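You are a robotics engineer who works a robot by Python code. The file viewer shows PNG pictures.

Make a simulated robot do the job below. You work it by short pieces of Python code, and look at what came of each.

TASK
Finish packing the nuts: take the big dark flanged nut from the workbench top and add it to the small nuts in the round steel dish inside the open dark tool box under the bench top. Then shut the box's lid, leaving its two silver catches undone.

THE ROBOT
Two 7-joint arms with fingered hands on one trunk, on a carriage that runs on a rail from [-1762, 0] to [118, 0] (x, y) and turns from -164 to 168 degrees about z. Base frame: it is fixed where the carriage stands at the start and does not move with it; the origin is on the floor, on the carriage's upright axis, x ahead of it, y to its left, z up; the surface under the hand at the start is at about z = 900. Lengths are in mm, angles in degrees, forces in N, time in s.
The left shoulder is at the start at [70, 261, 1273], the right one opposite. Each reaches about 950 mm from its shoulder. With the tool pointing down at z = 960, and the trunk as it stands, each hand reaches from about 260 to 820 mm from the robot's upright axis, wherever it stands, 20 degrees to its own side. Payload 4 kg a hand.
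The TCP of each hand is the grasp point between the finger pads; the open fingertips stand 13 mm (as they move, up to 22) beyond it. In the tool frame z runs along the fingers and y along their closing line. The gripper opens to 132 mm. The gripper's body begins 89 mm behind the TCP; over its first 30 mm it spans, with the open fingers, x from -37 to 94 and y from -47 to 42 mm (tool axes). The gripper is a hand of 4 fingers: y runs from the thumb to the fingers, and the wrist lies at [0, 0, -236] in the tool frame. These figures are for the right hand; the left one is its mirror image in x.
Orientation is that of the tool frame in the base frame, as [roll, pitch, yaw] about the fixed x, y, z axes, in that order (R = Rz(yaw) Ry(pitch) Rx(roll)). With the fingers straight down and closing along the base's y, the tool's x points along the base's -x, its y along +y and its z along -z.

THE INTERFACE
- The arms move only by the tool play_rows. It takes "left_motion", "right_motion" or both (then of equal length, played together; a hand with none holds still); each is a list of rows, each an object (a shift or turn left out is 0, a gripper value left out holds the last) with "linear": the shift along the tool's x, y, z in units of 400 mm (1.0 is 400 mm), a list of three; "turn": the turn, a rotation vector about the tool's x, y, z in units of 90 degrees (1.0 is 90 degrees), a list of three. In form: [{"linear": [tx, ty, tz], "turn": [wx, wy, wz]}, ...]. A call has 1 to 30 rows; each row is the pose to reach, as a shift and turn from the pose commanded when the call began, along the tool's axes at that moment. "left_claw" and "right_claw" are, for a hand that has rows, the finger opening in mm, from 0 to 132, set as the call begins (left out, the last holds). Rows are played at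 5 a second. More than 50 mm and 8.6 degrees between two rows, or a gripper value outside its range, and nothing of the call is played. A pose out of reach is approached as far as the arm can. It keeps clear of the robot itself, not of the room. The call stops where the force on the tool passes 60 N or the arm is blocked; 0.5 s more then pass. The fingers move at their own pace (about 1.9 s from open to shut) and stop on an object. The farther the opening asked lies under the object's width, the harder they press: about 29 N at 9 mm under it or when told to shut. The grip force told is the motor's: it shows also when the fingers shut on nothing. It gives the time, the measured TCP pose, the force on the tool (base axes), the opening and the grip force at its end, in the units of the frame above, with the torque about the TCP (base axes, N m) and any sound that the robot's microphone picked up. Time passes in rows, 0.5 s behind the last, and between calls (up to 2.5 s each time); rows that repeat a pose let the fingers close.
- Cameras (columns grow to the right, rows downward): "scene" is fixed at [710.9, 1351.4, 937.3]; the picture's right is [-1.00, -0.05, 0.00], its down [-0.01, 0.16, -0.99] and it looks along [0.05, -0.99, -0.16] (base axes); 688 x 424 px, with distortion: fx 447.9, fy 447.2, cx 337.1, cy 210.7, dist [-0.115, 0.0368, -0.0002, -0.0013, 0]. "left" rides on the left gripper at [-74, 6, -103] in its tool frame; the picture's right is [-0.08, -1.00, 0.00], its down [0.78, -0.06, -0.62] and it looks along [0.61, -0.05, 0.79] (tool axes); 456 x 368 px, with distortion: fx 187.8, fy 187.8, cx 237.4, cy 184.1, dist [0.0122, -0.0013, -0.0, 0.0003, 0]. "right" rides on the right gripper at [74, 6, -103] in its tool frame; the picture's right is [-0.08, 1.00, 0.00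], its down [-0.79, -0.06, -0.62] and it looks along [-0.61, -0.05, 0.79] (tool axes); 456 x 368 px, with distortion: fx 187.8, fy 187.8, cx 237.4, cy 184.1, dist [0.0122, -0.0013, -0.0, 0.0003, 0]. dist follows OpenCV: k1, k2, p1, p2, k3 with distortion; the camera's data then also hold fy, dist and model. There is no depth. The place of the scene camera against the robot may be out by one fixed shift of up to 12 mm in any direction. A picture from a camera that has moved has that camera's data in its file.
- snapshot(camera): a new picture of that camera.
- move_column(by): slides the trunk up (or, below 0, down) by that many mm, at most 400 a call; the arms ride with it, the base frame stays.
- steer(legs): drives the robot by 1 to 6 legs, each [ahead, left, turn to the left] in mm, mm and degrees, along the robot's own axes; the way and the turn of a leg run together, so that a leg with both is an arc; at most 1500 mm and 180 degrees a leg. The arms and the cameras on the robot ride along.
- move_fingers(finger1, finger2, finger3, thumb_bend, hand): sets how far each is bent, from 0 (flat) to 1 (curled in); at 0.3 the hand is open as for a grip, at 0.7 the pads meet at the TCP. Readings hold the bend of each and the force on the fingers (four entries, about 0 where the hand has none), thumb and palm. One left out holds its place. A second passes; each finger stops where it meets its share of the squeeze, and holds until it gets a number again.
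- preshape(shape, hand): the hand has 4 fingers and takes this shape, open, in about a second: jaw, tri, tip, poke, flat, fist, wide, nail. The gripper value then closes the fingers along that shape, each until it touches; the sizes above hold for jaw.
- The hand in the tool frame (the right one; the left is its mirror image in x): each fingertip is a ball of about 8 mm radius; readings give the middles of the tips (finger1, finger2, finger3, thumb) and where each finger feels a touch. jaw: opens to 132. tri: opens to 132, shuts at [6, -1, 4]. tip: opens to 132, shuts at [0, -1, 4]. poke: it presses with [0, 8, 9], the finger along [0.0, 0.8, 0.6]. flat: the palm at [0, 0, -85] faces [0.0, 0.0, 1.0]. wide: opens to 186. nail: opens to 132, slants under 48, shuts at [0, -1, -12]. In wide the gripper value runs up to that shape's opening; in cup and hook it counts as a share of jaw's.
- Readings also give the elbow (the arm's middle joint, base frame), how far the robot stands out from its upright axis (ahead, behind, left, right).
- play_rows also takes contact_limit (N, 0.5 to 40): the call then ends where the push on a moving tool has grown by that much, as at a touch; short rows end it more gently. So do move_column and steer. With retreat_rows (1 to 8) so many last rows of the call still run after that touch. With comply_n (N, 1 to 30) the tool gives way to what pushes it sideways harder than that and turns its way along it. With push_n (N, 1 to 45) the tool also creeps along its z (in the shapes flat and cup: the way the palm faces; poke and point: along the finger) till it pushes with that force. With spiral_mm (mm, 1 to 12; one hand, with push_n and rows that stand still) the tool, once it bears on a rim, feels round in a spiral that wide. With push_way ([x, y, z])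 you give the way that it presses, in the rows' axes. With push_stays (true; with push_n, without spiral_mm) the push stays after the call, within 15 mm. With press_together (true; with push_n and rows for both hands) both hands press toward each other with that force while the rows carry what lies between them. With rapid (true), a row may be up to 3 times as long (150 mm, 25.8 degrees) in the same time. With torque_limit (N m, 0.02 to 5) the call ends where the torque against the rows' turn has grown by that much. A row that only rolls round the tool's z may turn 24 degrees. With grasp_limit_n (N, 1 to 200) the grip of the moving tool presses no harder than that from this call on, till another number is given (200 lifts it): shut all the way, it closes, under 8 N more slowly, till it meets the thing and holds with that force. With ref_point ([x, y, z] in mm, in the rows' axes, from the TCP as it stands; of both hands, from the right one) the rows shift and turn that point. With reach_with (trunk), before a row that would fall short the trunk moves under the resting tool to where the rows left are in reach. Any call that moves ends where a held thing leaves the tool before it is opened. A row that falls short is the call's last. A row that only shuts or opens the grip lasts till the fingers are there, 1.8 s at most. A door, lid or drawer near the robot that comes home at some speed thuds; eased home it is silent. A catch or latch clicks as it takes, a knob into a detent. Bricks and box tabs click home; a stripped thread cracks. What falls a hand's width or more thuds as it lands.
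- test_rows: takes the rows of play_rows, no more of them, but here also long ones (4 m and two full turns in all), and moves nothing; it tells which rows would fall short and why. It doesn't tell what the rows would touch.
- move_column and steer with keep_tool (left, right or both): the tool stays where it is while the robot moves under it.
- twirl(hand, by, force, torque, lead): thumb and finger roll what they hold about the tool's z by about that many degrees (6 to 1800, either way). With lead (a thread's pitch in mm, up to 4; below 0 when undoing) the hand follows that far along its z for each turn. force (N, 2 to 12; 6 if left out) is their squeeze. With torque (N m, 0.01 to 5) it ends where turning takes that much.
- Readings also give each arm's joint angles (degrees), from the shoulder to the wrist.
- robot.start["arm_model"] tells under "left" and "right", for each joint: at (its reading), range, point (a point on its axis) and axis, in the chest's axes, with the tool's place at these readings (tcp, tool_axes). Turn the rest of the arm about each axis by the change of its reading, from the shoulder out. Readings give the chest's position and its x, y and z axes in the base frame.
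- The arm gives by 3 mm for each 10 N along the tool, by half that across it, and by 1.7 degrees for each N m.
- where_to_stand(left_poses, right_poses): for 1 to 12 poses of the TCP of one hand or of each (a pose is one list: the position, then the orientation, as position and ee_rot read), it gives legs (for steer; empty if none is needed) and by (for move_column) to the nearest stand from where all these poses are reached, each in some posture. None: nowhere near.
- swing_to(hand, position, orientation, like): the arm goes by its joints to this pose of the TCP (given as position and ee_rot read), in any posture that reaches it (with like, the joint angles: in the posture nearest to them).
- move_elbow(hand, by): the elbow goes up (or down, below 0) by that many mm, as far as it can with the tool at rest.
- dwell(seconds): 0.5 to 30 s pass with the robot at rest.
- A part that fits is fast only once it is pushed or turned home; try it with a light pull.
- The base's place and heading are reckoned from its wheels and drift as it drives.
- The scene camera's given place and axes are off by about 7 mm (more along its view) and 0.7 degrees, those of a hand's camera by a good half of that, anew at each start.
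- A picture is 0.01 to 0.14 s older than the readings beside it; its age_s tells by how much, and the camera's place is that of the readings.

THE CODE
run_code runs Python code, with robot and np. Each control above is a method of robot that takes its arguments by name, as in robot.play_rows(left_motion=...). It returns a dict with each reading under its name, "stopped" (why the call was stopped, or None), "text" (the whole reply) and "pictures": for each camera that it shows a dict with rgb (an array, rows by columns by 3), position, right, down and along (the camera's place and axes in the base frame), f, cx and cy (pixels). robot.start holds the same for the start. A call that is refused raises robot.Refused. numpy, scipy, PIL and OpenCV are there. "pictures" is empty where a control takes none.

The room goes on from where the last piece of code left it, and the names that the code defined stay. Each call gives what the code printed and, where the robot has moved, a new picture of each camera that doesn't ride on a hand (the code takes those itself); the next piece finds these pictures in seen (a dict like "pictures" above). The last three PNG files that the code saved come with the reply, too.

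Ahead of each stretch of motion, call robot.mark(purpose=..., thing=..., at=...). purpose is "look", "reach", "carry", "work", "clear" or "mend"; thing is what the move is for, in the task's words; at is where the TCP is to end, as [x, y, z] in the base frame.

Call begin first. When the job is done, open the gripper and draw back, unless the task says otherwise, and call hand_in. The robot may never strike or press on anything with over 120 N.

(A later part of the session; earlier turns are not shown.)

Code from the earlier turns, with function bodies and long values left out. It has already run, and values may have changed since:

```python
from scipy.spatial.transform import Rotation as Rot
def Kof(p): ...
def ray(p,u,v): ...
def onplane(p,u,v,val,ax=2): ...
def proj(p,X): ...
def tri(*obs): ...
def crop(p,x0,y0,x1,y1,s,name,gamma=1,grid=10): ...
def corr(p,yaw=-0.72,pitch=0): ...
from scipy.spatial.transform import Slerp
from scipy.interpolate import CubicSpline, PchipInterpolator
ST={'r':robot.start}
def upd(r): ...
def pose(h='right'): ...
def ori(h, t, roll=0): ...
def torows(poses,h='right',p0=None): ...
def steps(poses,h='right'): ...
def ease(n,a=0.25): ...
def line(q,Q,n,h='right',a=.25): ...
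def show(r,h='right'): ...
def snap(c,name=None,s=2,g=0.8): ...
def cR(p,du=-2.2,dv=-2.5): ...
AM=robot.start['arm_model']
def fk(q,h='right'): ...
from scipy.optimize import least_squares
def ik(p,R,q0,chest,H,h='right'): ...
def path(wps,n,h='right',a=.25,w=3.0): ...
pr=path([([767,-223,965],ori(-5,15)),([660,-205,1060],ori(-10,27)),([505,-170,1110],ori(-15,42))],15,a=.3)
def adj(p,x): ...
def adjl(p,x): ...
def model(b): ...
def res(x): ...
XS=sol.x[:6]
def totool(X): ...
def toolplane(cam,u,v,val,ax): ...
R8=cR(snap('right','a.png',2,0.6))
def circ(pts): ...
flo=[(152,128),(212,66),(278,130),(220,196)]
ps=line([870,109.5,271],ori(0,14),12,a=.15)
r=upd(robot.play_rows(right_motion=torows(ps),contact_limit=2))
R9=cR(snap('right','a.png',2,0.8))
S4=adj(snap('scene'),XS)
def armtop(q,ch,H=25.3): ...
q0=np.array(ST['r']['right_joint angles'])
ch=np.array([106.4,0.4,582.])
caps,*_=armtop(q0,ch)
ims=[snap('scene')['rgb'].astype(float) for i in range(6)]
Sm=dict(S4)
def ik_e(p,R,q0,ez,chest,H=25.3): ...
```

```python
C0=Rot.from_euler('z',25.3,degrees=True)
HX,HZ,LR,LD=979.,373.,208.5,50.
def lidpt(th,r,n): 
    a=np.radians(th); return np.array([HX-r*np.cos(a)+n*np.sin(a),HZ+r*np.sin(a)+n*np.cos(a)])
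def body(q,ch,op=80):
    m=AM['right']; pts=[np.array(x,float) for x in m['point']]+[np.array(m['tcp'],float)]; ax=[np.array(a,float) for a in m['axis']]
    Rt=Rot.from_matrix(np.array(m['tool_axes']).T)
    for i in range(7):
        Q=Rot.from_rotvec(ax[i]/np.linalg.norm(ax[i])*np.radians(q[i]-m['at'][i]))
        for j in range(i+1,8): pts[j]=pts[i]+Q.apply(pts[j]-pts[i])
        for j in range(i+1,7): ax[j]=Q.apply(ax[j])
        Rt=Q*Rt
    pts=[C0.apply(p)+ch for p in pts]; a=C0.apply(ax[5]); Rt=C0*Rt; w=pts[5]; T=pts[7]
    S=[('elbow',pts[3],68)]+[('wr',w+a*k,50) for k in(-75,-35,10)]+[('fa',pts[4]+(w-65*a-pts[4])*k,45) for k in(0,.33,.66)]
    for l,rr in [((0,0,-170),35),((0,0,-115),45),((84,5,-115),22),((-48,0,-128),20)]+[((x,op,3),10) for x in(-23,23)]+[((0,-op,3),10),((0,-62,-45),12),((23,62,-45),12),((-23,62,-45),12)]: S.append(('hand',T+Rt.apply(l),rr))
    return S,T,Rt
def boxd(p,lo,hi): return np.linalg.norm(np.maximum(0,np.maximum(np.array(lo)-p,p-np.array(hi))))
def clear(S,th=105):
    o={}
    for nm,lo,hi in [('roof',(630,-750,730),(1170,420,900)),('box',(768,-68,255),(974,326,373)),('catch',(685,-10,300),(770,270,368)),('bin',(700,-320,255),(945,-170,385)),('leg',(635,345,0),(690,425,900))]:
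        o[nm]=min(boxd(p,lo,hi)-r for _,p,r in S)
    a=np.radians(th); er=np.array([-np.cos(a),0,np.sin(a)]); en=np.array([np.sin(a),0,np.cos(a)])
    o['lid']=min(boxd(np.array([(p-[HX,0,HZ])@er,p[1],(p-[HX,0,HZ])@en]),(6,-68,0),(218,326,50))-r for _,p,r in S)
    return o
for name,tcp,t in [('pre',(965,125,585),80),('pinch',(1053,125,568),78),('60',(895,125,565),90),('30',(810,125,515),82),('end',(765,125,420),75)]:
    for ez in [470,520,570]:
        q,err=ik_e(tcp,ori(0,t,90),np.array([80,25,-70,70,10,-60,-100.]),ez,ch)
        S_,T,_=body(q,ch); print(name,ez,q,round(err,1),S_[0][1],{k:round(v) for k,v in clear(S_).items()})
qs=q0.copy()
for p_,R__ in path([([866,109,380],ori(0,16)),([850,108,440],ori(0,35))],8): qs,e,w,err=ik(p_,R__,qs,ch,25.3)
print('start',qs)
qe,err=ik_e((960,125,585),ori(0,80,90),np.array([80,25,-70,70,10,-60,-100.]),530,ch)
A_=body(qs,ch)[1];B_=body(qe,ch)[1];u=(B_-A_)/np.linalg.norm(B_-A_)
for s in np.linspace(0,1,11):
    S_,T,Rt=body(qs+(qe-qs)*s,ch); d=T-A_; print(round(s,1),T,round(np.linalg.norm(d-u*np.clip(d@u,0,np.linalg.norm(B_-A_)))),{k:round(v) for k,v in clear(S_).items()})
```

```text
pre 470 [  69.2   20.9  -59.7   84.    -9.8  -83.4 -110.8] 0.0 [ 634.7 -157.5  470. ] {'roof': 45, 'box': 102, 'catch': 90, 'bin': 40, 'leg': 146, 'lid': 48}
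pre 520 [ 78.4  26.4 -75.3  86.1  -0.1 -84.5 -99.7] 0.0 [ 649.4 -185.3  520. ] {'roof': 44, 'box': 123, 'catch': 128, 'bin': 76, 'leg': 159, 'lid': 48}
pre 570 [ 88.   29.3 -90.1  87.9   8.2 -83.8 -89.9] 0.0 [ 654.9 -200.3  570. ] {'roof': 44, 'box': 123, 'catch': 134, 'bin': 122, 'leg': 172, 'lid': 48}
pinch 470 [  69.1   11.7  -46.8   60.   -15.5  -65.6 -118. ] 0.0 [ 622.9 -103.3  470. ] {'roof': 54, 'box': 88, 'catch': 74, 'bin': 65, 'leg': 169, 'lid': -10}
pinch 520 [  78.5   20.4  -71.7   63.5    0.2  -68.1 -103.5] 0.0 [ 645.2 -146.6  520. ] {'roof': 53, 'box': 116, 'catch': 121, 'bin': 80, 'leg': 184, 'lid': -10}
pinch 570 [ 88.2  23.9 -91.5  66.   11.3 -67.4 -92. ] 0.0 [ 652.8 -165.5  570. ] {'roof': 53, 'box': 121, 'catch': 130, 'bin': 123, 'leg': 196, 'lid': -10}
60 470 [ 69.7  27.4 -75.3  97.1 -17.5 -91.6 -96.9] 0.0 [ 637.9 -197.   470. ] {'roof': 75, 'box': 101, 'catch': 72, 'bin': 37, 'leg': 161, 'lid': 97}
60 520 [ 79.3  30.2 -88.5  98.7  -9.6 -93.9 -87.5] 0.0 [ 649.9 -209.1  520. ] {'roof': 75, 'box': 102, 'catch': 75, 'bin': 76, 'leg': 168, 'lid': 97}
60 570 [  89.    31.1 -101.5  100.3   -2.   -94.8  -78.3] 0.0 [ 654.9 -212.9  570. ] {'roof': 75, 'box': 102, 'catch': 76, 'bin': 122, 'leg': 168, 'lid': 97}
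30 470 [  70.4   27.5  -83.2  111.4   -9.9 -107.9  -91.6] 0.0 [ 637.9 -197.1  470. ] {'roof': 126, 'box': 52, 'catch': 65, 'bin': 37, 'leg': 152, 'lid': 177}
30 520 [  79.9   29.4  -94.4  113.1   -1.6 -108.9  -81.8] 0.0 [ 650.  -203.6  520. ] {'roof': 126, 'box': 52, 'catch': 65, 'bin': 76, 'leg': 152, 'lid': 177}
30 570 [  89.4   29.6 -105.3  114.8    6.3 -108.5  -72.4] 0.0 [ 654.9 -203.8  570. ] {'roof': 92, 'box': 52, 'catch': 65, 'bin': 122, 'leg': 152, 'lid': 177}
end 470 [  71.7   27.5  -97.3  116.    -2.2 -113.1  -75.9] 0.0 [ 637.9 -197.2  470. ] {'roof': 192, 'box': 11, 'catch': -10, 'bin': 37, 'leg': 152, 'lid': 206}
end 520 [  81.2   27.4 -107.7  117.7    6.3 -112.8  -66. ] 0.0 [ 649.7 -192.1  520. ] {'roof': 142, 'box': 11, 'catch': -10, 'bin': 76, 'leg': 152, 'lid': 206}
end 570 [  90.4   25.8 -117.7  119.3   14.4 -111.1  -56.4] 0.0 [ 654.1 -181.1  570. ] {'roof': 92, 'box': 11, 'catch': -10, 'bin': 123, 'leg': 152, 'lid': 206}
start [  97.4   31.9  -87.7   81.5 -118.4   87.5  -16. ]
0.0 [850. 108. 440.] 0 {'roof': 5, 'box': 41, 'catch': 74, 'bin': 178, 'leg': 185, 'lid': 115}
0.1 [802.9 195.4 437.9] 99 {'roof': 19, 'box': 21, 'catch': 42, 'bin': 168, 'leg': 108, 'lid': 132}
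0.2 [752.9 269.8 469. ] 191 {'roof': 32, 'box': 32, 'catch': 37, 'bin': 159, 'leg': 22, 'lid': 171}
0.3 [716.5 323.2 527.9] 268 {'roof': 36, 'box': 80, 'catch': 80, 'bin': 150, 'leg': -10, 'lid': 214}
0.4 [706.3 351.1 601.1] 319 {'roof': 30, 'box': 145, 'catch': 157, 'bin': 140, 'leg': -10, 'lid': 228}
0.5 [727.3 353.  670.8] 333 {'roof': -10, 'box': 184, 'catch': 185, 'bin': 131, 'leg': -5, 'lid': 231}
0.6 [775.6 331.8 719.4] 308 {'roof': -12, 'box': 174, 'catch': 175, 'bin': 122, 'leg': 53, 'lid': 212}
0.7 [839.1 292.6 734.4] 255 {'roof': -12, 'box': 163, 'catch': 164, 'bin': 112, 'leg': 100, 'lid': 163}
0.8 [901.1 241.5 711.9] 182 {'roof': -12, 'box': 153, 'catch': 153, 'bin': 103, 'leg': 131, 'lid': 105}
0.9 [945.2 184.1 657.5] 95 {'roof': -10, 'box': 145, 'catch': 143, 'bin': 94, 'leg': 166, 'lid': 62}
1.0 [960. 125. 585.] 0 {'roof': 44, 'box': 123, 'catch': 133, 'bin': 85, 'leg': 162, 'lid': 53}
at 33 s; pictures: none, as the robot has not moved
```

```python
import time
_m=AM['right']; _P=np.array(_m['point']+[_m['tcp']],float); _A=np.array(_m['axis'],float); _A/=np.linalg.norm(_A,axis=1)[:,None]; _at=np.array(_m['at']); _Rt=np.array(_m['tool_axes']).T; _C=C0.as_matrix()
def rod(a,t):
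    K=np.array([[0,-a[2],a[1]],[a[2],0,-a[0]],[-a[1],a[0],0]]); return np.eye(3)+np.sin(t)*K+(1-np.cos(t))*K@K
def ffk(q,ch):
    M=_C.copy(); t=np.array(ch,float); pts=[];axs=[]
    for i in range(7):
        pts.append(M@_P[i]+t); axs.append(M@_A[i]); Q=rod(_A[i],np.radians(q[i]-_at[i])); t=t+M@(_P[i]-Q@_P[i]); M=M@Q
    return pts,axs,M@_P[7]+t,M@_Rt
HL=np.array([(0,0,-170),(0,0,-115),(84,5,-115),(-48,0,-128),(-23,75,3),(23,75,3),(0,-76,3),(0,-62,-45),(23,62,-45),(-23,62,-45)],float); HR=np.array([35,45,22,20,10,10,10,12,12,12.])
BOXES=np.array([[(630,-750,730),(1170,420,900)],[(768,-68,255),(974,326,373)],[(685,-10,300),(770,270,368)],[(700,-320,255),(945,-170,385)],[(635,345,0),(690,425,900)]],float)
def fclear(q,ch):
    pts,axs,T,M=ffk(q,ch); w=pts[5];a=axs[5]
    Cn=np.vstack([[pts[3]],[w+a*k for k in(-75,-35,10)],[pts[4]+(w-65*a-pts[4])*k for k in(0,.33,.66)],T+HL@M.T]); rr=np.r_[68,50,50,50,45,45,45,HR]
    d=[(np.linalg.norm(np.maximum(0,np.maximum(b[0]-Cn,Cn-b[1])),axis=1)-rr).min() for b in BOXES]
    a=np.radians(105); D=Cn-[HX,0,HZ]; Lc=np.c_[D@[-np.cos(a),0,np.sin(a)],Cn[:,1],D@[np.sin(a),0,np.cos(a)]]
    d.append((np.linalg.norm(np.maximum(0,np.maximum(np.array([6,-68,0])-Lc,Lc-[218,326,50])),axis=1)-rr).min())
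    return np.array(d),T,M,pts
def swingsim(qs,qe,ch,n=11):
    o=[fclear(qs+(qe-qs)*s,ch) for s in np.linspace(0,1,n)]; T=np.array([x[1] for x in o]); D=np.array([x[0] for x in o])
    L_=np.linalg.norm(T[-1]-T[0]);u=(T[-1]-T[0])/L_; d=T-T[0]; dev=np.linalg.norm(d-np.outer(np.clip(d@u,0,L_),u),axis=1).max()
    return T,D,dev,min(T[0,2],T[-1,2])-T[:,2].min(),o
from scipy.optimize import minimize
LIFT=np.array([866,109,400.]); PRE=np.array([985,125,585.])
qlift=np.array([92,29,-86,68,-110,86,-24.]); qpre,_=ik_e(PRE,ori(0,80,90),np.array([80,25,-70,70,10,-60,-100.]),540,ch)
def cost(x):
    qs,qe=x[:7],x[7:]; T,D,dev,sink,o=swingsim(qs,qe,ch,9)
    c=np.linalg.norm(T[0]-LIFT)+np.linalg.norm(np.diff(T,axis=0),axis=1).sum()+np.linalg.norm(T[-1]-PRE)
    W=np.array([3,3,2,2,1,1,.5]); c+=np.linalg.norm((qs-qlift)*W)+np.linalg.norm((qe-qs)*W)+np.linalg.norm((qpre-qe)*W)
    pen=np.maximum(0,45-D).sum()*5+max(0,dev-130)*5+max(0,sink-20)*5+max(0,22-qs[5])*30+max(0,qe[5]+30)*30+abs(o[0][3][3][2]-555)+abs(o[-1][3][3][2]-535)*.5
    return c+pen
t0=time.time()
for init in [np.r_[85,30,-85,70,-90,25,-30, 80,27,-80,75,-5,-45,-90.],np.r_[80,30,-85,70,-50,25,-50, qpre]]:
    s=minimize(cost,init,method='Powell',options=dict(maxfev=5000,xtol=.1,ftol=1e-4))
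    T,D,dev,sink,o=swingsim(s.x[:7],s.x[7:],ch); print(round(s.fun),s.x[:7],s.x[7:],'dev',dev,sink,time.time()-t0); print(np.c_[T,D]); print(o[0][2][:,2]*100,o[-1][2][:,2]*100,o[0][3][3],o[-1][3][3])
```

```text
631 [ 85.3  39.1 -93.1  67.1 -15.1  22.9 -34.4] [ 80.8  28.7 -83.   80.6  -0.3 -46.8 -63.4] dev 20.81411036598418 0.0 8.124097347259521
[[917.1 220.6 528.1  93.6  76.9 120.3 105.6 184.2  45. ]
 [926.8 231.1 540.   91.9  82.3 115.  107.  186.1  45.3]
 [935.9 239.1 550.9  90.2  83.4 110.6 104.7 190.9  44.7]
 [944.3 244.7 560.3  88.3  84.7 106.6 102.3 197.9  45.9]
 [951.8 248.1 568.1  86.3  86.2 103.4 100.  204.8  48.9]
 [958.3 249.4 574.2  84.3  88.  101.   97.7 207.2  52.2]
 [963.7 248.8 578.5  81.   90.   99.6  95.3 210.2  55. ]
 [967.7 246.5 580.8  78.   92.3  99.4  93.  205.   52.6]
 [970.3 242.6 581.3  76.9  94.8 100.3  90.7 199.1  48.4]
 [971.3 237.4 579.9  74.9  97.6 102.6  88.4 193.6  45.8]
 [970.5 230.9 577.   72.3 101.  105.6  86.1 188.   45. ]]
[ 23.4  95.  -20.5] [86.1 50.  -8.8] [ 649.5 -264.5  555. ] [ 651.6 -198.3  531.4]
662 [ 85.9  38.1 -98.7  70.1  -4.2  22.  -51.9] [ 82.1  24.6 -87.7  82.8   2.3 -64.3 -73.3] dev 37.94040799846842 0.0 19.639416933059692
[[893.8 238.5 500.2 107.   45.   87.   95.8 162.7  46.6]
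 [907.8 251.  507.6 108.9  51.   82.5 101.  167.   46.4]
 [920.5 260.2 514.9 110.7  57.1  78.8 102.4 175.5  48. ]
 [931.7 266.2 521.8 110.7  62.4  76.1 102.7 186.2  51.4]
 [941.2 269.  528.  107.8  65.1  74.6 101.  190.1  47.5]
 [948.7 268.8 533.4 104.6  68.1  74.7  99.1 183.8  45. ]
 [954.1 265.8 537.9 101.3  71.4  76.6  97.1 176.   44.8]
 [957.  260.3 541.4  97.8  75.1  79.9  95.3 169.   45.8]
 [957.5 252.4 543.9  94.1  80.4  83.7  93.4 162.5  44.9]
 [955.2 242.5 545.5  90.2  84.6  87.8  91.6 156.3  46.9]
 [950.2 230.7 546.2  86.   85.4  92.1  89.9 143.8  52.1]]
[ 17.1  96.1 -21.9] [ 93.2  32.4 -16. ] [ 650.4 -258.6  555. ] [ 650.6 -171.2  535. ]
at 33 s; pictures: none, as the robot has not moved
```

```python
robot.mark(purpose='clear',thing='big dark flanged nut',at=[866,109,400])
r=upd(robot.play_rows(right_motion=[dict(linear=[0,0,0],turn=[0,0,0])],right_claw=38)); show(r)
R10=cR(snap('right','a.png',2,0.8))
PRE=np.array([975,130,578.]); qpre,_=ik_e(PRE,ori(0,80,90),np.array([80,25,-70,70,10,-60,-100.]),540,ch)
def cost2(qs):
    T,D,dev,sink,o=swingsim(qs,qpre,ch,9)
    c=np.linalg.norm(T[0]-LIFT)+np.linalg.norm(np.diff(T,axis=0),axis=1).sum()
    W=np.array([3,3,2,2,1,1,.5]); c+=np.linalg.norm((qs-qlift)*W)+np.linalg.norm((qpre-qs)*W)
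    return c+np.maximum(0,42-D[:-1]).sum()*5+max(0,dev-120)*5+max(0,sink-10)*5+max(0,25-qs[5])*30+abs(o[0][3][3][2]-555)
for init in [np.r_[85,30,-85,70,-90,25,-30.],np.r_[85,39,-93,67,-15,25,-50.],np.r_[85,35,-93,70,-45,25,-60.]]:
    s=minimize(cost2,init,method='Powell',options=dict(maxfev=3000,xtol=.1,ftol=1e-4))
    T,D,dev,sink,o=swingsim(s.x,qpre,ch); print(round(s.fun),s.x,qpre,'dev',dev,sink); print(np.c_[T,D][::2]); print(o[0][2].T*100)
```

```text
stopped None
t 34.7
right_position [868.2, 108.5, 283.8]
right_ee_rot [180.0, -13.8, 0.1]
right_force [0.4, 0.7, 0.5]
right_wrist_torque [-0.04, 0.02, 0.0]
right_grip_width 37.6
right_grip_force 0.0
right_bend [0.02, 0.6, 0.03, 0.59]
right_finger forces [0.1, 1.1, 0.0, 0.1, 0.1, 0.0]
right_fingertips [[22.6, 102.1, -11.5], [0.1, 24.8, 4.4], [-22.7, 100.8, -10.4], [0.2, -29.0, 3.3]]
right_joint angles [83.3, 26.0, -86.3, 56.5, -107.0, 79.7, -33.1]
right_elbow [654.8, -180.9, 544.2]
chest position [106.4, 0.4, 582.0]
robot x, y, heading [107.0, 1.9, 25.3]
["right joints allow a turn about the tool's z of: [210.0, -140.0]", 'trunk travel left (down, up): [-60.0, 880.0]']
849 [ 82.6  43.8 -83.8  72.1 -42.2  44.1 106.7] [ 82.3  27.  -82.4  84.    3.3 -82.4 -94.8] dev 116.21909754239061 0.0
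[[829.  189.2 493.8  78.   42.   83.7 105.  150.6  97.1]
 [875.5 235.7 567.   69.7 111.7 134.  101.8 134.7  74.3]
 [924.9 242.4 619.2  49.6 113.3 126.3  99.1 170.5  40.8]
 [966.8 219.1 636.2  41.7 115.6 122.3  97.  213.1  72.6]
 [987.3 178.2 617.8  42.5 118.7 123.7  95.3 200.8  32.3]
 [975.  130.  578.   51.1 120.6 127.5  94.2 162.3  37.4]]
[[-97.9 -10.5 -17.4]
 [-20.2  41.1  88.9]
 [ -2.1  90.6 -42.4]]
818 [ 85.1  44.5 -94.4  81.2 -27.   25.   68.5] [ 82.3  27.  -82.4  84.    3.3 -82.4 -94.8] dev 88.14866384123823 0.0
[[817.8 219.9 492.6 106.3  53.9  88.9  98.6 112.2 115.3]
 [874.2 244.7 547.5  93.6  82.9  93.7 107.5 121.9  64.9]
 [925.4 240.7 586.8  74.8  91.9  98.7 103.6 174.   40.4]
 [963.9 214.6 603.7  68.5 101.5 106.5 100.1 213.3  60.3]
 [982.2 174.9 598.6  56.1 112.4 116.7  97.  195.3  31.1]
 [975.  130.  578.   51.1 120.6 127.5  94.2 162.3  37.4]]
[[-76.8 -14.6 -62.3]
 [-63.7  27.6  72. ]
 [  6.7  95.  -30.5]]
797 [ 84.4  50.1 -92.2  85.5 -35.1  25.   93.2] [ 82.3  27.  -82.4  84.    3.3 -82.4 -94.8] dev 86.22917585659143 0.0
[[817.3 181.4 491.7 102.2  42.   84.5  99.6 146.8 132.6]
 [871.7 214.1 555.8  89.4  90.  101.  105.6 139.9  73.2]
 [922.9 216.8 600.2  66.1  97.2 104.2 104.5 182.   42.4]
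 [962.8 197.6 616.9  57.6 105.  110.1 100.3 219.3  63.7]
 [982.4 165.8 606.6  51.  114.  118.4  96.9 203.4  33.1]
 [975.  130.  578.   51.1 120.6 127.5  94.2 162.3  37.4]]
[[-92.5  -2.4 -38. ]
 [-36.5  34.6  86.4]
 [ 11.1  93.8 -32.9]]
at 35 s; pictures: scene, a.png
```

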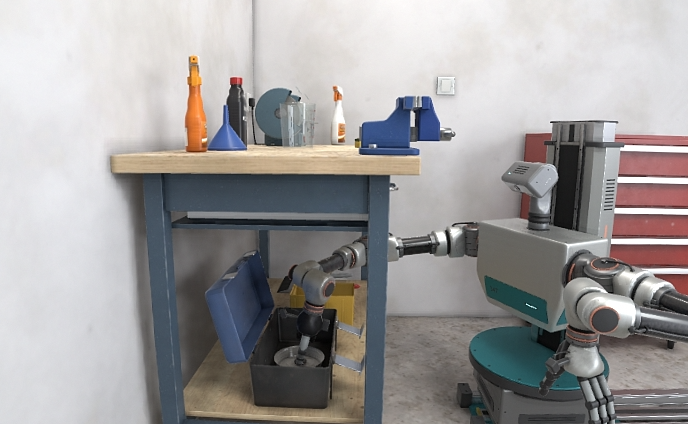

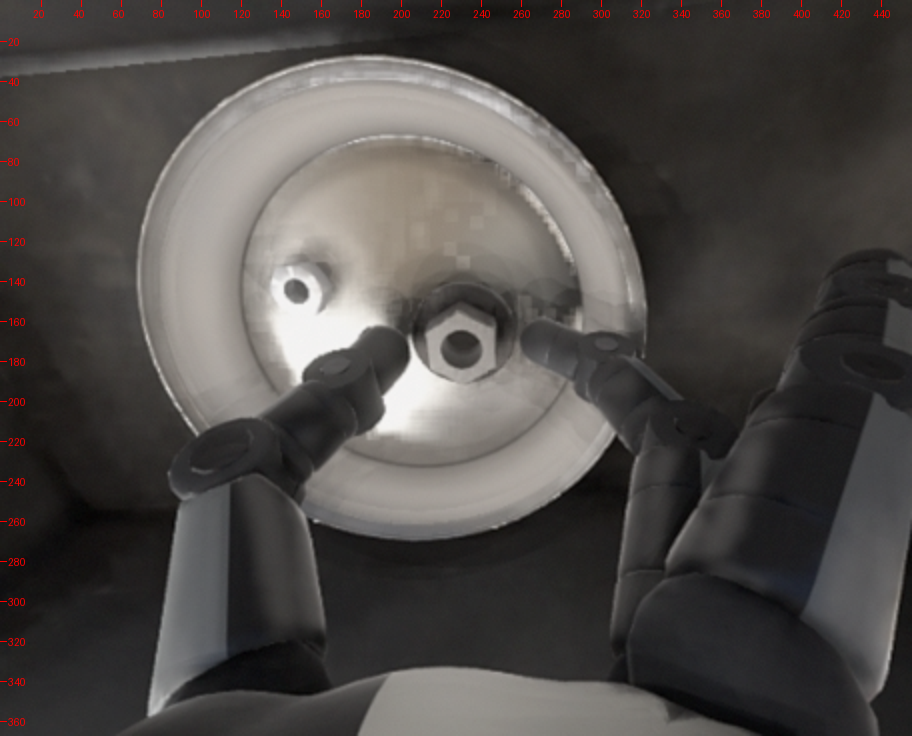

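```python
PRE=np.array([960,130,575.]); qpre,_=ik_e(PRE,ori(3,80,90),np.array([80,25,-70,70,10,-60,-100.]),540,ch)
def cost3(x): return cost2(np.r_[x,-50])
best=None
for init in [np.r_[85,30,-85,70,-90,25.],np.r_[85,39,-93,67,-15,25.],np.r_[85,45,-93,80,-45,25.]]:
    s=minimize(cost3,init,method='Powell',options=dict(maxfev=3000,xtol=.1,ftol=1e-4))
    qs=np.r_[s.x,-50]
    T,D,dev,sink,o=swingsim(qs,qpre,ch); print(round(s.fun),qs,qpre,'dev',dev,sink); print(np.c_[T,D][::2]); print(o[0][2].T*100)
    if best is None or s.fun<best[0]: best=(s.fun,qs)
```

```text
739 [ 79.6  52.5 -87.2  91.3 -30.3  25.  -50. ] [ 82.3  29.6 -83.3  89.2   3.7 -82.  -94.3] dev 75.74839251923093 0.0
[[782.3 177.2 503.5 107.5  44.   49.4  85.8 174.2 131. ]
 [843.  207.  555.7  91.3  80.1  87.6  92.3 160.4 114.4]
 [898.8 210.5 590.5  55.2  89.   94.   94.7 200.2  95.9]
 [941.6 194.1 603.2  42.1  98.9 103.5  93.  205.9  56.6]
 [963.8 165.  595.5  49.4 111.7 113.7  92.9 205.4  38.5]
 [960.  130.  575.   54.1 117.6 124.4  94.  173.5  49.9]]
[[ 93.4 -12.4 -33.5]
 [-35.6 -22.4 -90.7]
 [  3.8  96.7 -25.3]]
737 [ 85.6  42.5 -94.1  79.9 -26.9  25.  -50. ] [ 82.3  29.6 -83.3  89.2   3.7 -82.  -94.3] dev 88.91330336731252 0.0
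[[815.  236.  500.8 100.4  42.1  59.3 104.8 133.9 102.5]
 [865.3 256.5 552.8  89.8  86.6  96.2 108.5 147.4  95.3]
 [912.2 249.4 588.7  56.8  93.7  99.5 104.7 183.6  82.5]
 [948.2 220.9 602.8  42.3 101.6 106.5 101.  187.   50.1]
 [965.9 178.6 595.9  48.8 112.7 115.1  97.5 195.9  36.6]
 [960.  130.  575.   54.1 117.6 124.4  94.  173.5  49.9]]
[[ 93.  -15.8 -33.1]
 [-36.2 -25.6 -89.6]
 [  5.6  95.4 -29.5]]
726 [ 85.4  45.1 -96.9  82.  -12.4  25.3 -50. ] [ 82.3  29.6 -83.3  89.2   3.7 -82.  -94.3] dev 75.32630377352616 0.0
[[821.3 215.1 499.5 106.6  43.3  54.1  91.7 143.2  97.3]
 [875.9 237.2 533.6 101.8  71.5  80.7 100.7 154.6  83.8]
 [922.3 234.9 560.8  87.8  82.5  88.2 104.3 198.7  77. ]
 [954.8 212.2 576.7  69.7  94.3  99.2 100.6 198.2  44.6]
 [968.4 175.1 580.5  64.8 109.2 111.5  97.2 200.7  34. ]
 [960.  130.  575.   54.1 117.6 124.4  94.  173.5  49.9]]
[[ 81.4 -16.5 -55.7]
 [-58.  -18.  -79.5]
 [  3.1  97.  -24.2]]
at 35 s; pictures: none, as the robot has not moved
```

```python
qS=np.array([85.5,43.5,-95.5,81,-20,26,-50.]); _,_,TS,MS=ffk(qS,ch); RS=Rot.from_matrix(MS); print(TS)
HL0,HR0=HL.copy(),HR.copy()
HL=np.vstack([HL0,[(-23,103,-12),(23,103,-12)]]); HR=np.r_[HR0,10,10]
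Rm=Slerp([0,1],Rot.concatenate([ori(0,14),RS]))
ps=path([([864,112,345],ori(0,14)),([858,122,405],Rm(.12)),([838,170,472],Rm(.58)),(TS,RS)],20,a=.22)
print(steps(ps))
q=np.array(ST['r']['right_joint angles'])
for p_,R__ in ps:
    q,e,w,err=ik(p_,R__,q,ch,25.3); d=fclear(q,ch)[0]; print(p_,q,'ez',round(e[2]),d,'idle',p_+R__.apply([-23,103,-12]),'blk',p_+R__.apply([-57,0,-111]))
print(robot.test_rows(right_motion=torows(ps))['text'])
```

```text
[810.7 228.8 499.2]
[21.5  6.7]
[867.9 108.6 289.2] [  83.8   26.4  -86.1   57.  -106.8   80.2  -33.1] ez 547 [115.4 -17.2  19.8 100.4 207.3  45.4] idle [842.9   5.5 295.3] blk [786.  108.4 383.3]
[867.3 108.8 299.1] [  84.6   26.5  -86.    57.4 -106.5   81.1  -33. ] ez 552 [110.5 -12.   28.3 105.  206.8  48.7] idle [842.3   5.8 305.2] blk [785.4 108.7 393.2]
[866.4 109.6 313.6] [  85.7   26.7  -85.7   58.  -106.1   82.4  -32.8] ez 559 [103.4 -12.   41.4 111.7 205.6  53.4] idle [841.3   6.5 319.7] blk [784.4 109.5 407.7]
[865.  111.  332.6] [  87.3   26.7  -85.4   58.5 -105.6   84.   -32.7] ez 568 [ 94.  -12.   49.9 120.6 203.6  59.9] idle [839.8   8.  338.7] blk [782.9 110.9 426.6]
[863.4 112.7 352.8] [  88.5   27.1  -84.4   59.  -104.4   85.2  -32.6] ez 576 [ 83.4 -10.   52.1 128.6 205.9  65.7] idle [837.8   9.7 357. ] blk [781.9 111.2 447.4]
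[861.6 115.5 374.1] [  89.4   28.2  -82.6   59.4 -102.3   85.6  -32.4] ez 582 [ 65.  -10.   55.1 134.4 214.8  70.1] idle [834.9  12.7 373.4] blk [782.  109.8 470.1]
[859.5 119.2 394.2] [  90.1   28.9  -80.8   59.6 -100.2   85.9  -32.2] ez 587 [ 48.5  -5.5  55.  139.3 218.5  74.4] idle [831.6  16.9 388.6] blk [781.8 109.3 491.3]
[857.1 123.8 410.5] [ 90.   30.  -78.7  59.9 -97.7  85.3 -31.6] ez 588 [ 38.2   6.3  54.9 140.1 215.2  77.1] idle [827.4  22.5 398.3] blk [781.8 107.9 508.8]
[854.2 130.2 425. ] [ 88.9  31.7 -75.6  60.6 -94.3  83.4 -30.7] ez 584 [ 30.2  14.4  52.5 135.6 211.8  77.9] idle [821.6  31.5 403.3] blk [782.6 105.3 524.1]
[850.9 138.2 438.4] [ 87.5  33.  -72.7  61.3 -90.9  81.2 -29.7] ez 577 [ 23.2  21.9  50.  129.4 207.8  79. ] idle [815.   43.1 407.7] blk [782.7 104.2 537.2]
[847.2 147.5 450.6] [ 85.8  34.1 -69.8  62.1 -87.7  78.5 -28.5] ez 569 [ 20.3  28.1  47.5 121.5 203.7  80.4] idle [807.9  57.  411.3] blk [782.2 104.3 547.9]
[843.3 157.3 461.1] [ 83.6  35.1 -67.1  63.2 -84.6  75.4 -27.2] ez 559 [ 21.6  28.1  45.1 111.8 199.6  82. ] idle [800.2  72.4 414.1] blk [781.2 105.2 555.9]
[839.2 167.3 469.9] [ 81.1  35.9 -64.3  64.5 -81.7  71.8 -26.1] ez 546 [ 27.1  27.1  42.8 100.4 195.9  83.7] idle [792.2  88.9 415.9] blk [779.6 106.5 561.1]
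[834.8 177.3 477.2] [ 78.1  36.5 -61.6  66.1 -78.8  67.8 -25. ] ez 532 [ 36.5  25.5  41.   87.4 192.5  85.7] idle [783.8 106.1 417.1] blk [777.4 108.2 563.8]
[829.9 187.9 483.9] [ 74.9  36.9 -58.9  67.9 -76.1  63.5 -24.2] ez 516 [ 48.4  24.2  40.9  73.7 188.8  88.6] idle [774.8 124.8 418.7] blk [774.4 111.  564.9]
[824.7 199.2 489.8] [ 71.4  36.8 -56.3  69.7 -73.6  58.8 -23.6] ez 499 [ 62.9  23.3  42.5  59.6 184.3  92.1] idle [765.5 144.6 420.5] blk [770.5 115.1 564.3]
[819.4 210.4 494.4] [ 67.9  36.4 -53.7  71.4 -71.4  54.2 -23.4] ez 481 [ 78.9  22.6  37.2  46.5 164.8  96.2] idle [756.4 164.3 422.4] blk [766.2 120.2 562.1]
[815.2 219.2 497.2] [ 65.1  35.7 -51.8  72.7 -69.8  50.6 -23.6] ez 466 [ 92.5  22.1  32.6  37.2 149.5  99.6] idle [749.4 179.8 423.7] blk [762.4 124.8 559.3]
[812.3 225.4 498.6] [ 63.   35.  -50.5  73.5 -68.7  48.1 -23.9] ez 455 [102.6  21.8  29.9  31.6 139.  102.1] idle [744.6 190.6 424.6] blk [759.6 128.4 556.7]
[810.7 228.8 499.2] [ 61.9  34.6 -49.7  73.9 -68.1  46.7 -24.2] ez 449 [108.2  21.5  28.6  29.  133.3 103.5] idle [742.  196.5 425. ] blk [758.1 130.4 555.1]
every row is in reach
right fingertips at the last pose, as now bent (base frame): [[783.0, 191.0, 405.0], [799.0, 228.0, 476.0], [742.0, 199.0, 426.0], [824.0, 240.0, 522.0]]
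at 35 s; pictures: scene
```

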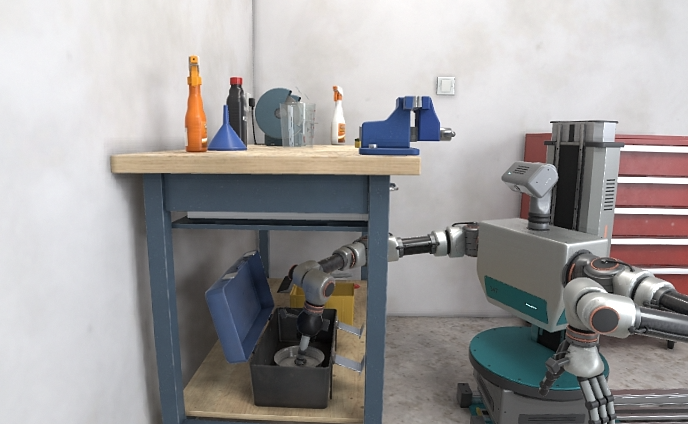

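```python
def track(ps,q,ch,W=np.ones(7)):
    q=np.array(q,float); out=[]
    for p_,R__ in ps:
        Mt=R__.as_matrix()
        for it in range(3):
            pts,axs,T,M=ffk(q,ch)
            J=np.array([np.r_[np.cross(a,T-p),300*a] for p,a in zip(pts,axs)]).T*W
            E=Mt@M.T; e=np.r_[p_-T,150*np.array([E[2,1]-E[1,2],E[0,2]-E[2,0],E[1,0]-E[0,1]])]
            q=q+np.degrees(W*(J.T@np.linalg.solve(J@J.T+25*np.eye(6),e)))
        out.append(q.copy())
    return np.array(out)
qn=np.array(ST['r']['right_joint angles'])
def mk(x,n=18):
    RS=Rot.from_rotvec(np.radians(x[3:6]))*ori(0,14); Rm=Slerp([0,1],Rot.concatenate([ori(0,14),RS])); TS=x[:3]
    return path([([864,112,340],ori(0,14)),([862,122,395],Rm(.17)),((np.array([862,122,395])+TS)/2+[0,0,8],Rm(.58)),(TS,RS)],n,a=.22)
def cost4(x,verb=False):
    ps=mk(x,10); Q=track(ps,qn,ch); qs=Q[-1]
    Dr=np.array([fclear(q,ch)[0] for q in Q]); Dr[:6,1:3]=99
    T,D,dev,sink,o=swingsim(qs,qpre,ch,9)
    c=np.linalg.norm(T[0]-LIFT)+np.linalg.norm(np.diff(T,axis=0),axis=1).sum()+np.linalg.norm(x[3:6])
    c+=np.maximum(0,np.array([45,25,25,55,45,35])-D[:-1]).sum()*5+np.maximum(0,np.array([38,22,25,55,45,35])-Dr).sum()*5+max(0,dev-140)*5+max(0,sink-10)*5+max(0,22-qs[5])*30
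    if verb: print(c,x,qs,'dev',dev,sink,'\n',np.c_[Q,Dr],'\n',np.c_[T,D])
    return c
res_=[]
for init in [np.r_[880,210,490,60,-30,20.],np.r_[850,200,470,65,-15,5.]]:
    s=minimize(cost4,init,method='Nelder-Mead',options=dict(maxfev=500,initial_simplex=np.vstack([init,init+np.diag([30,30,30,12,12,12.])])))
    cost4(s.x,True); res_.append(s)
```

```text
559.7301892671039 [767.7 141.8 464.   21.1 -68.7  98. ] [  67.4   57.7  -74.8   97.9  -53.1   22.  -176.8] dev 74.14399750979085 0.0 
 [[  84.9   26.6  -85.9   57.7 -106.4   81.5  -32.8  108.4   99.    99.
   106.9  206.1   50.6]
 [  88.1   27.2  -85.2   59.9 -105.7   84.3  -32.9   88.7   99.    99.
   125.7  202.4   65.8]
 [  91.2   32.6  -84.7   71.9 -108.6   78.8  -39.    51.8   99.    99.
   143.5  205.2   69.3]
 [  91.4   38.7  -84.3   83.  -112.2   70.4  -45.8   44.8   99.    99.
   145.5  189.7   67.8]
 [  90.4   44.9  -83.9   93.1 -115.5   60.6  -53.6   51.1   99.    99.
   142.4  176.1   76.7]
 [  88.5   50.7  -83.7   99.9 -116.8   48.9  -64.6   66.4   99.    99.
   138.3  171.1   91.7]
 [  86.6   55.2  -84.8  101.9 -111.7   34.7  -82.7   90.8   52.8   48.5
   139.3  174.7  100. ]
 [  84.9   58.2  -89.3  100.2  -89.6   19.9 -118.   100.4   62.5   47.7
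   117.6  182.6  111.7]
 [  74.2   58.8  -82.4   99.   -59.4   18.  -163.3  137.7   68.2   45.2
    70.7  190.3  126.7]
 [  67.4   57.7  -74.8   97.9  -53.1   22.  -176.8  141.1   58.4   43.6
    55.5  193.7  135.1]] 
 [[767.7 141.8 464.  141.1  58.4  43.6  55.5 193.7 135.1]
 [801.8 167.4 515.4  99.4  57.   80.1  61.9 153.7 107.3]
 [838.3 180.6 558.1  68.4  62.9  73.7  66.4 143.   82.4]
 [874.9 183.8 588.9  51.8  70.3  75.6  72.1 162.3  62.7]
 [908.6 179.8 606.5  49.8  79.   83.7  73.6 200.6  46.1]
 [936.4 170.7 611.4  50.1  89.   93.   75.9 225.3  35. ]
 [955.5 158.7 605.5  44.9 100.5 103.   80.2 215.9  33.3]
 [963.8 144.8 592.   53.6 104.5 113.5  86.3 201.9  36.6]
 [960.  130.  575.   54.1  92.6 124.4  94.  173.5  49.9]]
573.1012704462493 [746.7  23.1 526.4  82.8  11.2 -14.3] [ 42.   74.6 -44.6 112.1 -48.6  22.  -39.4] dev 50.45995644933147 0.0 
 [[  84.5   26.6  -86.    57.5 -106.5   81.   -32.9  110.8   99.    99.
   104.6  206.6   48.9]
 [  87.1   26.7  -85.4   58.6 -105.7   83.8  -32.5   95.2   99.    99.
   119.5  203.3   59.7]
 [  88.2   29.7  -81.7   61.3 -102.1   82.8  -31.2   72.6   99.    99.
   128.1  221.8   68.8]
 [  87.4   34.5  -76.8   65.6  -97.5   79.   -29.1   53.8   99.    99.
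   126.7  221.3   76.6]
 [  83.8   43.3  -71.3   76.   -92.2   72.6  -24.9   43.1   99.    99.
   116.   225.7   97.3]
 [  78.2   52.8  -65.7   87.   -86.2   64.   -21.3   44.    99.    99.
   111.9  237.3  124.6]
 [  70.9   60.8  -60.4   95.3  -79.    53.   -20.6   54.8   22.    28.9
   121.4  255.2  147.3]
 [  61.2   68.   -55.2  102.7  -69.2   39.7  -23.7   73.3   29.5   34.5
   115.5  278.1  169.4]
 [  49.8   73.   -49.4  108.9  -56.6   27.4  -32.3   93.    42.8   42.6
    94.1  300.1  189.7]
 [  42.    74.6  -44.6  112.1  -48.6   22.   -39.4  102.8   51.1   46.8
    74.8  310.8  199.1]] 
 [[746.7  23.1 526.4 102.8  51.1  46.8  74.8 310.8 199.1]
 [795.2  43.1 564.   82.6  75.6  82.1  63.7 281.4 170.6]
 [843.2  57.1 589.8  57.7  96.2 122.2  59.2 273.3 145.2]
 [887.2  69.2 602.6  46.1  75.1 106.2  55.9 274.3 110.4]
 [923.9  82.  604.2  45.   72.3  86.   53.9 284.3  75. ]
 [950.6  96.1 597.9  50.6  80.3  84.   57.6 281.3  48.9]
 [965.7 110.3 588.   59.   92.5  95.1  61.3 255.6  34.9]
 [968.7 122.3 578.9  66.7  92.1 108.9  74.  218.6  35. ]
 [960.  130.  575.   54.1  92.6 124.4  94.  173.5  49.9]]
at 35 s; pictures: none, as the robot has not moved
```

```python
HL=np.array([(0,0,-170),(0,0,-115),(84,5,-115),(-48,0,-128),(0,25,4),(0,-29,3),(0,-58,-47),(23,68,-56),(-23,68,-56),(-23,103,-12),(23,103,-12)],float); HR=np.array([35,45,22,20,10,10,12,12,12,10,10.])
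def shift_elbow(q,dz):
    q=q.copy(); _,_,T0,M0=ffk(q,ch); z0=ffk(q,ch)[0][3][2]
    for it in range(12):
        pts,axs,T,M=ffk(q,ch)
        J=np.array([np.r_[np.cross(a,T-p),300*a,(np.cross(a,pts[3]-p)[2] if i<3 else 0)] for i,(p,a) in enumerate(zip(pts,axs))]).T
        E=M0@M.T; e=np.r_[T0-T,150*np.array([E[2,1]-E[1,2],E[0,2]-E[2,0],E[1,0]-E[0,1]]),np.clip(z0+dz-pts[3][2],-12,12)]
        q+=np.degrees(np.linalg.solve(J.T@J+np.eye(7),J.T@e))
    return q
def mk2(TS,RS,n=18):
    Rm=Slerp([0,1],Rot.concatenate([ori(0,14),RS])); TS=np.array(TS,float)
    return path([([864,112,340],ori(0,14)),([862,120,392],Rm(.17)),((np.array([862,120,392])+TS)/2+[0,0,8],Rm(.58)),(TS,RS)],n,a=.22)
PRE=np.array([950,130,570.]); qpre,_=ik_e(PRE,ori(3,80,90),np.array([80,25,-70,70,10,-60,-100.]),555,ch)
out=[]
for TS in [(850,150,460),(850,190,460),(880,190,460),(820,160,460),(850,170,485)]:
  for hd in [65,80,95]:
    for t in [58,70]:
        RS=ori(hd,t,hd*0.85); Q=track(mk2(TS,RS,10),qn,ch); qs=Q[-1]
        Dr=np.array([fclear(q,ch)[0] for q in Q]); Dr[:6,1:3]=99
        sw=[swingsim(shift_elbow(qs,dz),qpre,ch,9) for dz in (0,40)]
        out.append((min(sw[0][1].min(),Dr.min()),TS,hd,t,qs[4:].round(),round(ffk(qs,ch)[0][3][2]),Dr.min(0).round(),sw[0][1].min(0).round(),round(sw[0][2]),sw[1][1].min(0).round(),round(sw[1][2])))
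for o in sorted(out,key=lambda o:-o[0])[:14]: print(*o[1:])
```

```text
(850, 170, 485) 80 70 [-70.  43. -67.] 469 [ 53.   4.  75.  46. 204.  48.] [ 13.   8.  82.  46. 178.  53.] 131 [ 34.   8.  82.  75. 178.  44.] 102
(850, 170, 485) 95 70 [-59.  61. -75.] 467 [ 48.   3.  71.  38. 204.  48.] [ 12.   7.  71.  38. 178.  44.] 139 [ 45.   7.  71.  68. 178.  32.] 108
(820, 160, 460) 80 58 [-79.  49. -54.] 499 [ 50.  -5.  47.  66. 197.  48.] [  1.  -5.  47.  66. 156.  59.] 161 [ 14.  -5.  47.  99. 170.  56.] 139
(850, 190, 460) 80 58 [-79.  51. -58.] 497 [ 50.  -5.  72.  60. 195.  48.] [ -3.  -5.  76.  60. 164.  57.] 167 [ 15.  -5.  76.  94. 177.  51.] 142
(880, 190, 460) 80 58 [-77.  53. -64.] 498 [ 50.  -5.  88.  59. 204.  43.] [ -4.  -5. 104.  59. 178.  43.] 161 [ 20.  -5. 104.  94. 178.  41.] 134
(850, 150, 460) 80 58 [-76.  52. -60.] 497 [ 50.  -5.  72.  64. 204.  48.] [  2.  -5.  76.  64. 178.  55.] 147 [ 19.  -5.  76.  97. 178.  48.] 123
(850, 150, 460) 95 58 [-66.  66. -69.] 492 [ 46.  -6.  70.  56. 204.  48.] [  5.  -6.  70.  56. 178.  46.] 146 [ 32.  -6.  70.  90. 178.  36.] 118
(850, 190, 460) 95 58 [-68.  65. -68.] 494 [ 46.  -6.  70.  55. 196.  48.] [ -0.  -6.  70.  55. 178.  49.] 165 [ 31.  -6.  70.  89. 178.  38.] 136
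(820, 160, 460) 95 58 [-67.  63. -64.] 488 [ 46.  -6.  40.  54. 199.  48.] [  7.  -6.  40.  54. 173.  54.] 154 [ 29.  -6.  40.  87. 178.  46.] 128
(880, 190, 460) 95 58 [-67.  69. -74.] 503 [ 46.  -6.  87.  62. 204.  25.] [ -6.  -6. 100.  62. 178.  25.] 165 [ 38.  -6. 100.  97. 178.  22.] 133
(850, 170, 485) 65 70 [-95.  30. -43.] 507 [ 47.   8.  77.  76. 204.  48.] [ -8.  14.  85.  75. 161.  61.] 165 [ -2.  14.  85. 105. 170.  59.] 152
(850, 170, 485) 95 58 [-67.  67. -67.] 505 [ 36.  14.  75.  65. 204.  48.] [-10.  19.  77.  65. 178.  50.] 167 [ 20.  19.  77. 101. 178.  40.] 137
(850, 150, 460) 65 70 [-92.  27. -48.] 497 [ 51. -10.  68.  72. 204.  48.] [  8. -10.  68.  71. 178.  58.] 140 [ 15. -10.  68.  99. 178.  56.] 125
(850, 150, 460) 80 70 [-67.  42. -71.] 457 [ 57. -10.  71.  31. 204.  48.] [ 30. -10.  71.  31. 178.  48.] 106 [ 51. -10.  71.  60. 178.  39.] 80
at 35 s; pictures: none, as the robot has not moved
```

```python
_Csave=_C.copy(); _C=np.eye(3)
p0_=np.array([641.2,-205.8,1136.9]); tg=np.array([753,-225,968.])
ps1=[(p0_+(tg-p0_)*np.array([s,s,s**1.5]),ori(-3*s,15*s,180*(1-s))) for s in ease(27,.18)]
for W in [np.ones(7),np.array([.5,.5,.7,.7,1,1,1]),np.array([.3,.3,.3,.5,1,1,1])]:
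    _C=np.eye(3)
    print(W)
    print(track(ps1,[91.5,30.7,-74.9,68.1,-94.8,105.2,127.0],[0,0,1268.],W)[-1],'was [83.7, 26.7, -87.5, 53.9, -102.3, 73.8, -58.3]')
    print(track(pr,[79.5,22.6,-87.5,45.0,-103.0,68.6,-60.3],[0,0,1266.],W)[-1],'was [99.0, 37.4, -88.2, 129.1, -120.6, 101.8, 12.0]')
    _C=_Csave
    sv=ST['r']; ST['r']=dict(right_position=[636.5,58.1,421.0],right_ee_rot=[-179.7,-42.1,9.9])
    ps3=path([([745,82,432],ori(7,38)),([838,103,415],ori(3,23)),([863,109,335],ori(0,13))],14,a=.3); ST['r']=sv
    print(track(ps3,[98.9,37.2,-89.0,129.4,-121.3,101.5,12.8],ch,W)[-1],'was [87.4, 26.2, -85.0, 57.5, -104.7, 84.8, -33.4]')
_C=_Csave
```

```text
[1. 1. 1. 1. 1. 1. 1.]
[  82.2   26.9  -84.7   54.2 -104.4   74.4  -58.6] was [83.7, 26.7, -87.5, 53.9, -102.3, 73.8, -58.3]
[ 100.1   36.7  -89.5  128.7 -120.3  101.3   12.8] was [99.0, 37.4, -88.2, 129.1, -120.6, 101.8, 12.0]
[  88.    26.9  -86.6   58.2 -103.7   84.1  -33. ] was [87.4, 26.2, -85.0, 57.5, -104.7, 84.8, -33.4]
[0.5 0.5 0.7 0.7 1.  1.  1. ]
[  82.6   26.9  -85.6   54.1 -103.7   74.1  -58.5] was [83.7, 26.7, -87.5, 53.9, -102.3, 73.8, -58.3]
[  93.8   37.   -82.5  129.1 -123.   106.     9.5] was [99.0, 37.4, -88.2, 129.1, -120.6, 101.8, 12.0]
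[  90.1   26.8  -91.1   58.1 -100.3   82.   -32.6] was [87.4, 26.2, -85.0, 57.5, -104.7, 84.8, -33.4]
[0.3 0.3 0.3 0.5 1.  1.  1. ]
[  80.6   26.8  -81.1   54.3 -107.2   76.   -59. ] was [83.7, 26.7, -87.5, 53.9, -102.3, 73.8, -58.3]
[  93.6   37.   -82.3  129.1 -123.   106.1    9.4] was [99.0, 37.4, -88.2, 129.1, -120.6, 101.8, 12.0]
[ 90.4  26.8 -91.7  58.  -99.8  81.8 -32.6] was [87.4, 26.2, -85.0, 57.5, -104.7, 84.8, -33.4]
at 35 s; pictures: none, as the robot has not moved
```

```python
BOXES=np.array([[(630,-750,730),(1170,420,900)],[(766,-68,255),(774,326,373)],[(685,-10,300),(770,270,368)],[(700,-320,255),(945,-170,385)],[(635,345,0),(690,425,900)],[(766,-72,255),(974,-62,373)],[(766,320,255),(974,328,373)],[(966,-68,255),(980,326,378)]],float)
NEED=np.array([42,22,25,55,45,25,25,20,30.])
from scipy.spatial.transform import RotationSpline
def spath(wps,n,start,a=.2,w=2.6):
    Ps=np.array([start[0]]+[np.array(x[0],float) for x in wps]); Rs=Rot.concatenate([start[1]]+[x[1] for x in wps])
    d=np.maximum(np.linalg.norm(np.diff(Ps,axis=0),axis=1),w*np.degrees((Rs[:-1].inv()*Rs[1:]).magnitude()))+1e-3
    u=np.r_[0,np.cumsum(d)];u/=u[-1]; s=np.minimum(ease(n,a),1)
    rv=(Rs[len(Rs)//2].inv()*Rs).as_rotvec()
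    Pp=PchipInterpolator(u,Ps)(s); Rr=Rs[len(Rs)//2]*Rot.from_rotvec(PchipInterpolator(u,rv)(s))
    return [(Pp[i],Rr[i]) for i in range(n)]
PRE=np.array([965,130,572.]); RPRE=ori(3,80,90); START=pose()
def mk3(x,n):
    R3=ori(*x[3:6]); R4=ori(*x[9:12]); R2=Slerp([0,1],Rot.concatenate([ori(0,14),R3]))(.2)
    return spath([([864,112,340],ori(0,14)),([862,118,392],R2),(x[:3],R3),(x[6:9],R4),(PRE,RPRE)],n,START)
def track1(ps,q,W=np.ones(7),lam=25):
    q=np.array(q,float); out=[]
    for p_,R__ in ps:
        Mt=R__.as_matrix()
        for it in range(2):
            pts,axs,T,M=ffk(q,ch); A_=np.array(axs); J=np.c_[np.cross(A_,T-np.array(pts)),300*A_].T*W
            E=Mt@M.T; e=np.r_[p_-T,150*np.array([E[2,1]-E[1,2],E[0,2]-E[2,0],E[1,0]-E[0,1]])]
            q=q+np.degrees(W*(J.T@np.linalg.solve(J@J.T+lam*np.eye(6),e)))
        out.append(q.copy())
    return np.array(out)
def cost5(x,verb=False,W=np.ones(7),n=24):
    ps=mk3(x,n); Q=track1(ps,qn,W); o=[fclear(q,ch) for q in Q]; D=np.array([k[0] for k in o]); D[:4,1:]=99; ez=np.array([k[3][3][2] for k in o])
    Pp=np.array([p for p,_ in ps]); Rr=Rot.concatenate([r for _,r in ps])
    c=np.linalg.norm(np.diff(Pp,axis=0),axis=1).sum()+2*np.degrees((Rr[:-1].inv()*Rr[1:]).magnitude()).sum()+np.linalg.norm(np.diff(Q,axis=0)*[2,2,2,2,1,1,1],axis=1).sum()
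    c+=np.maximum(0,NEED-D).sum()*3+(0 if Q[-1,5]<0 else 600)+abs(ez[-1]-540)*1.0+np.maximum(0,np.abs(np.diff(Q,axis=0)).max(1)-14).sum()*10
    if verb: print(round(c),x,'\n',np.c_[Pp,Q,ez,D.min(1),D[:,0],D[:,3]].round().astype(int))
    return c
t0=time.time(); cand=[]
for h3,t3,r3 in [(80,75,70),(90,80,75),(70,80,70),(100,75,70),(85,90,80)]:
  for h4,t4 in [(50,90),(50,100),(50,110),(45,80)]:
    x=np.r_[860,190,500,h3,t3,r3,930,180,560,h4,t4,85.]; cand.append((cost5(x),x))
cand.sort(key=lambda c:c[0]); print([round(c[0]) for c in cand],time.time()-t0)
x=cand[0][1]
s=minimize(cost5,x,method='Nelder-Mead',options=dict(maxfev=1200,adaptive=True,initial_simplex=np.vstack([x,x+np.diag([30,30,25,12,8,15]*2)])))
np.set_printoptions(linewidth=200); cost5(s.x,True); X5=s.x; print(time.time()-t0)
```

```text
[1989, 1999, 2455, 2582, 2730, 2972, 3057, 3075, 3363, 3482, 3505, 4097, 4173, 4262, 4399, 4405, 4624, 4881, 5767, 11091] 0.8514671325683594
1253 [862.7 153.7 574.3  66.4  80.2  56.  933.7  72.  618.1  44.6 105.1  76.3] 
 [[ 868  109  290   84   26  -86   57 -107   80  -33  547   99  115   99]
 [ 867  109  303   85   27  -86   58 -106   81  -33  553   99  109   99]
 [ 865  110  320   86   27  -86   58 -106   83  -33  562   99  100   99]
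 [ 864  112  343   88   27  -85   59 -105   85  -32  573   89   89   99]
 [ 863  115  369   89   31  -83   65 -105   82  -31  578   52   71  130]
 [ 862  118  395   88   36  -80   72 -104   75  -30  577   57   57  129]
 [ 862  123  423   87   40  -77   77 -103   70  -31  574   46   46  128]
 [ 862  130  453   85   44  -73   80 -100   63  -33  568   41   41  123]
 [ 862  136  482   83   46  -70   82  -97   55  -37  559   43   43  116]
 [ 862  143  511   80   48  -66   84  -93   48  -41  547   43   43  107]
 [ 862  149  537   76   49  -62   85  -89   41  -47  533   46   46   97]
 [ 863  152  559   73   49  -59   85  -85   34  -52  519   53   53   86]
 [ 863  154  575   70   49  -57   87  -84   27  -54  507   63   63   77]
 [ 871  142  589   66   50  -54   88  -82   20  -56  493   71   72   71]
 [ 890  117  602   61   51  -50   88  -79   13  -57  476   60   68   64]
 [ 912   91  612   58   52  -49   88  -79    4  -53  469   45   61   55]
 [ 929   74  618   66   55  -64   88  -65  -11  -55  498   30   62   69]
 [ 939   73  617   74   56  -80   92  -49  -27  -62  523   30   60   78]
 [ 948   77  613   77   53  -84   95  -35  -39  -72  529   30   60   81]
 [ 955   86  605   80   48  -88   97  -21  -52  -80  536   33   63   89]
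 [ 960   99  595   82   43  -89   96  -10  -64  -85  543   40   67   99]
 [ 963  112  585   84   37  -89   94   -2  -72  -89  548   47   71  102]
 [ 965  123  577   85   33  -88   91    3  -78  -90  552   50   62  105]
 [ 965  130  572   85   30  -88   89    6  -81  -91  554   49   57  107]]
41.90398383140564
at 35 s; pictures: none, as the robot has not moved
```

```python
ps=mk3(X5,30); print(steps(ps))
for W,lam in [(np.ones(7),25),(np.ones(7),400),(np.ones(7),1),(np.array([.8,.8,.8,.9,1,1,1]),25),(np.array([1,1,1,1,.8,.8,.8]),25),(np.array([.6,.6,.7,.7,1,1,1]),25)]:
    Q=track1(ps,qn,W,lam); o=[fclear(q,ch) for q in Q]; D=np.array([k[0] for k in o]); ez=np.array([k[3][3][2] for k in o])
    print(W,lam,Q[-1].round(),'ez',ez.min().round(),ez.max().round(),ez[-1].round(),D[5:].min(0).round(),D[5:].argmin(0)+5)
rows=torows(ps)
print(robot.test_rows(right_motion=rows)['text'])
sub=[ps[i] for i in [2,4,6,8,10,12,14,15,16,17,18,19,20,21,22,23,24,25,26,27,29]]
for rl in [(80,160,240),(-40,-70,-100)]:
    print(rl,robot.test_rows(right_motion=torows(sub+[(PRE,RPRE*Rot.from_euler('z',a,degrees=True)) for a in rl]))['text'])
```

```text
[28.5  8. ]
[1. 1. 1. 1. 1. 1. 1.] 25 [ 84.  30. -86.  88.   5. -81. -92.] ez 469.0 578.0 549.0 [ 41.  50.  57.  55. 177.  63. 145.  69.  30.] [ 9  5  5 19 29  5  5  8 22]
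[1. 1. 1. 1. 1. 1. 1.] 400 [ 83.  30. -85.  88.   4. -81. -93.] ez 467.0 578.0 544.0 [ 41.  50.  57.  53. 176.  63. 145.  69.  30.] [ 9  5  5 19 29  5  5  8 22]
[1. 1. 1. 1. 1. 1. 1.] 1 [ 84.  30. -86.  88.   5. -81. -92.] ez 470.0 578.0 548.0 [ 41.  50.  57.  55. 177.  63. 145.  69.  30.] [ 9  5  5 19 29  5  5  8 22]
[0.8 0.8 0.8 0.9 1.  1.  1. ] 25 [ 80.  29. -80.  88.   2. -81. -96.] ez 477.0 579.0 529.0 [ 41.  50.  57.  58. 172.  63. 145.  69.  30.] [ 9  5  5 19 29  5  5  8 22]
[1.  1.  1.  1.  0.8 0.8 0.8] 25 [  51.  -22.   17.   95. -216.   56.   -3.] ez 325.0 578.0 387.0 [ 41.  50.  42.  -2. 171.  63. 145.  69.  28.] [ 9  5 25 21 29  5  5  8 20]
[0.6 0.6 0.7 0.7 1.  1.  1. ] 25 [  76.   27.  -74.   87.   -1.  -81. -101.] ez 473.0 579.0 507.0 [ 41.  50.  57.  50. 166.  63. 145.  69.  30.] [ 9  5  5 20 29  5  5  8 22]
every row is in reach
right fingertips at the last pose, as now bent (base frame): [[936.0, 106.0, 474.0], [965.0, 131.0, 547.0], [935.0, 152.0, 474.0], [973.0, 131.0, 600.0]]
(80, 160, 240) right hand would fall short: row 23, 24 (row 23: joint 7 at its end (1 is at the shoulder); short by 0.0 mm and 134.0 degrees; another posture of the arm reaches the last pose; with reach_with the robot looks for a place from which the rows are in reach)
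right fingertips at the last pose, as now bent (base frame): [[968.0, 54.0, 644.0], [972.0, 109.0, 584.0], [964.0, 32.0, 604.0], [964.0, 156.0, 557.0]]
(-40, -70, -100) every row is in reach
right fingertips at the last pose, as now bent (base frame): [[964.0, 34.0, 614.0], [971.0, 106.0, 575.0], [958.0, 27.0, 569.0], [966.0, 159.0, 566.0]]
at 35 s; pictures: scene
```

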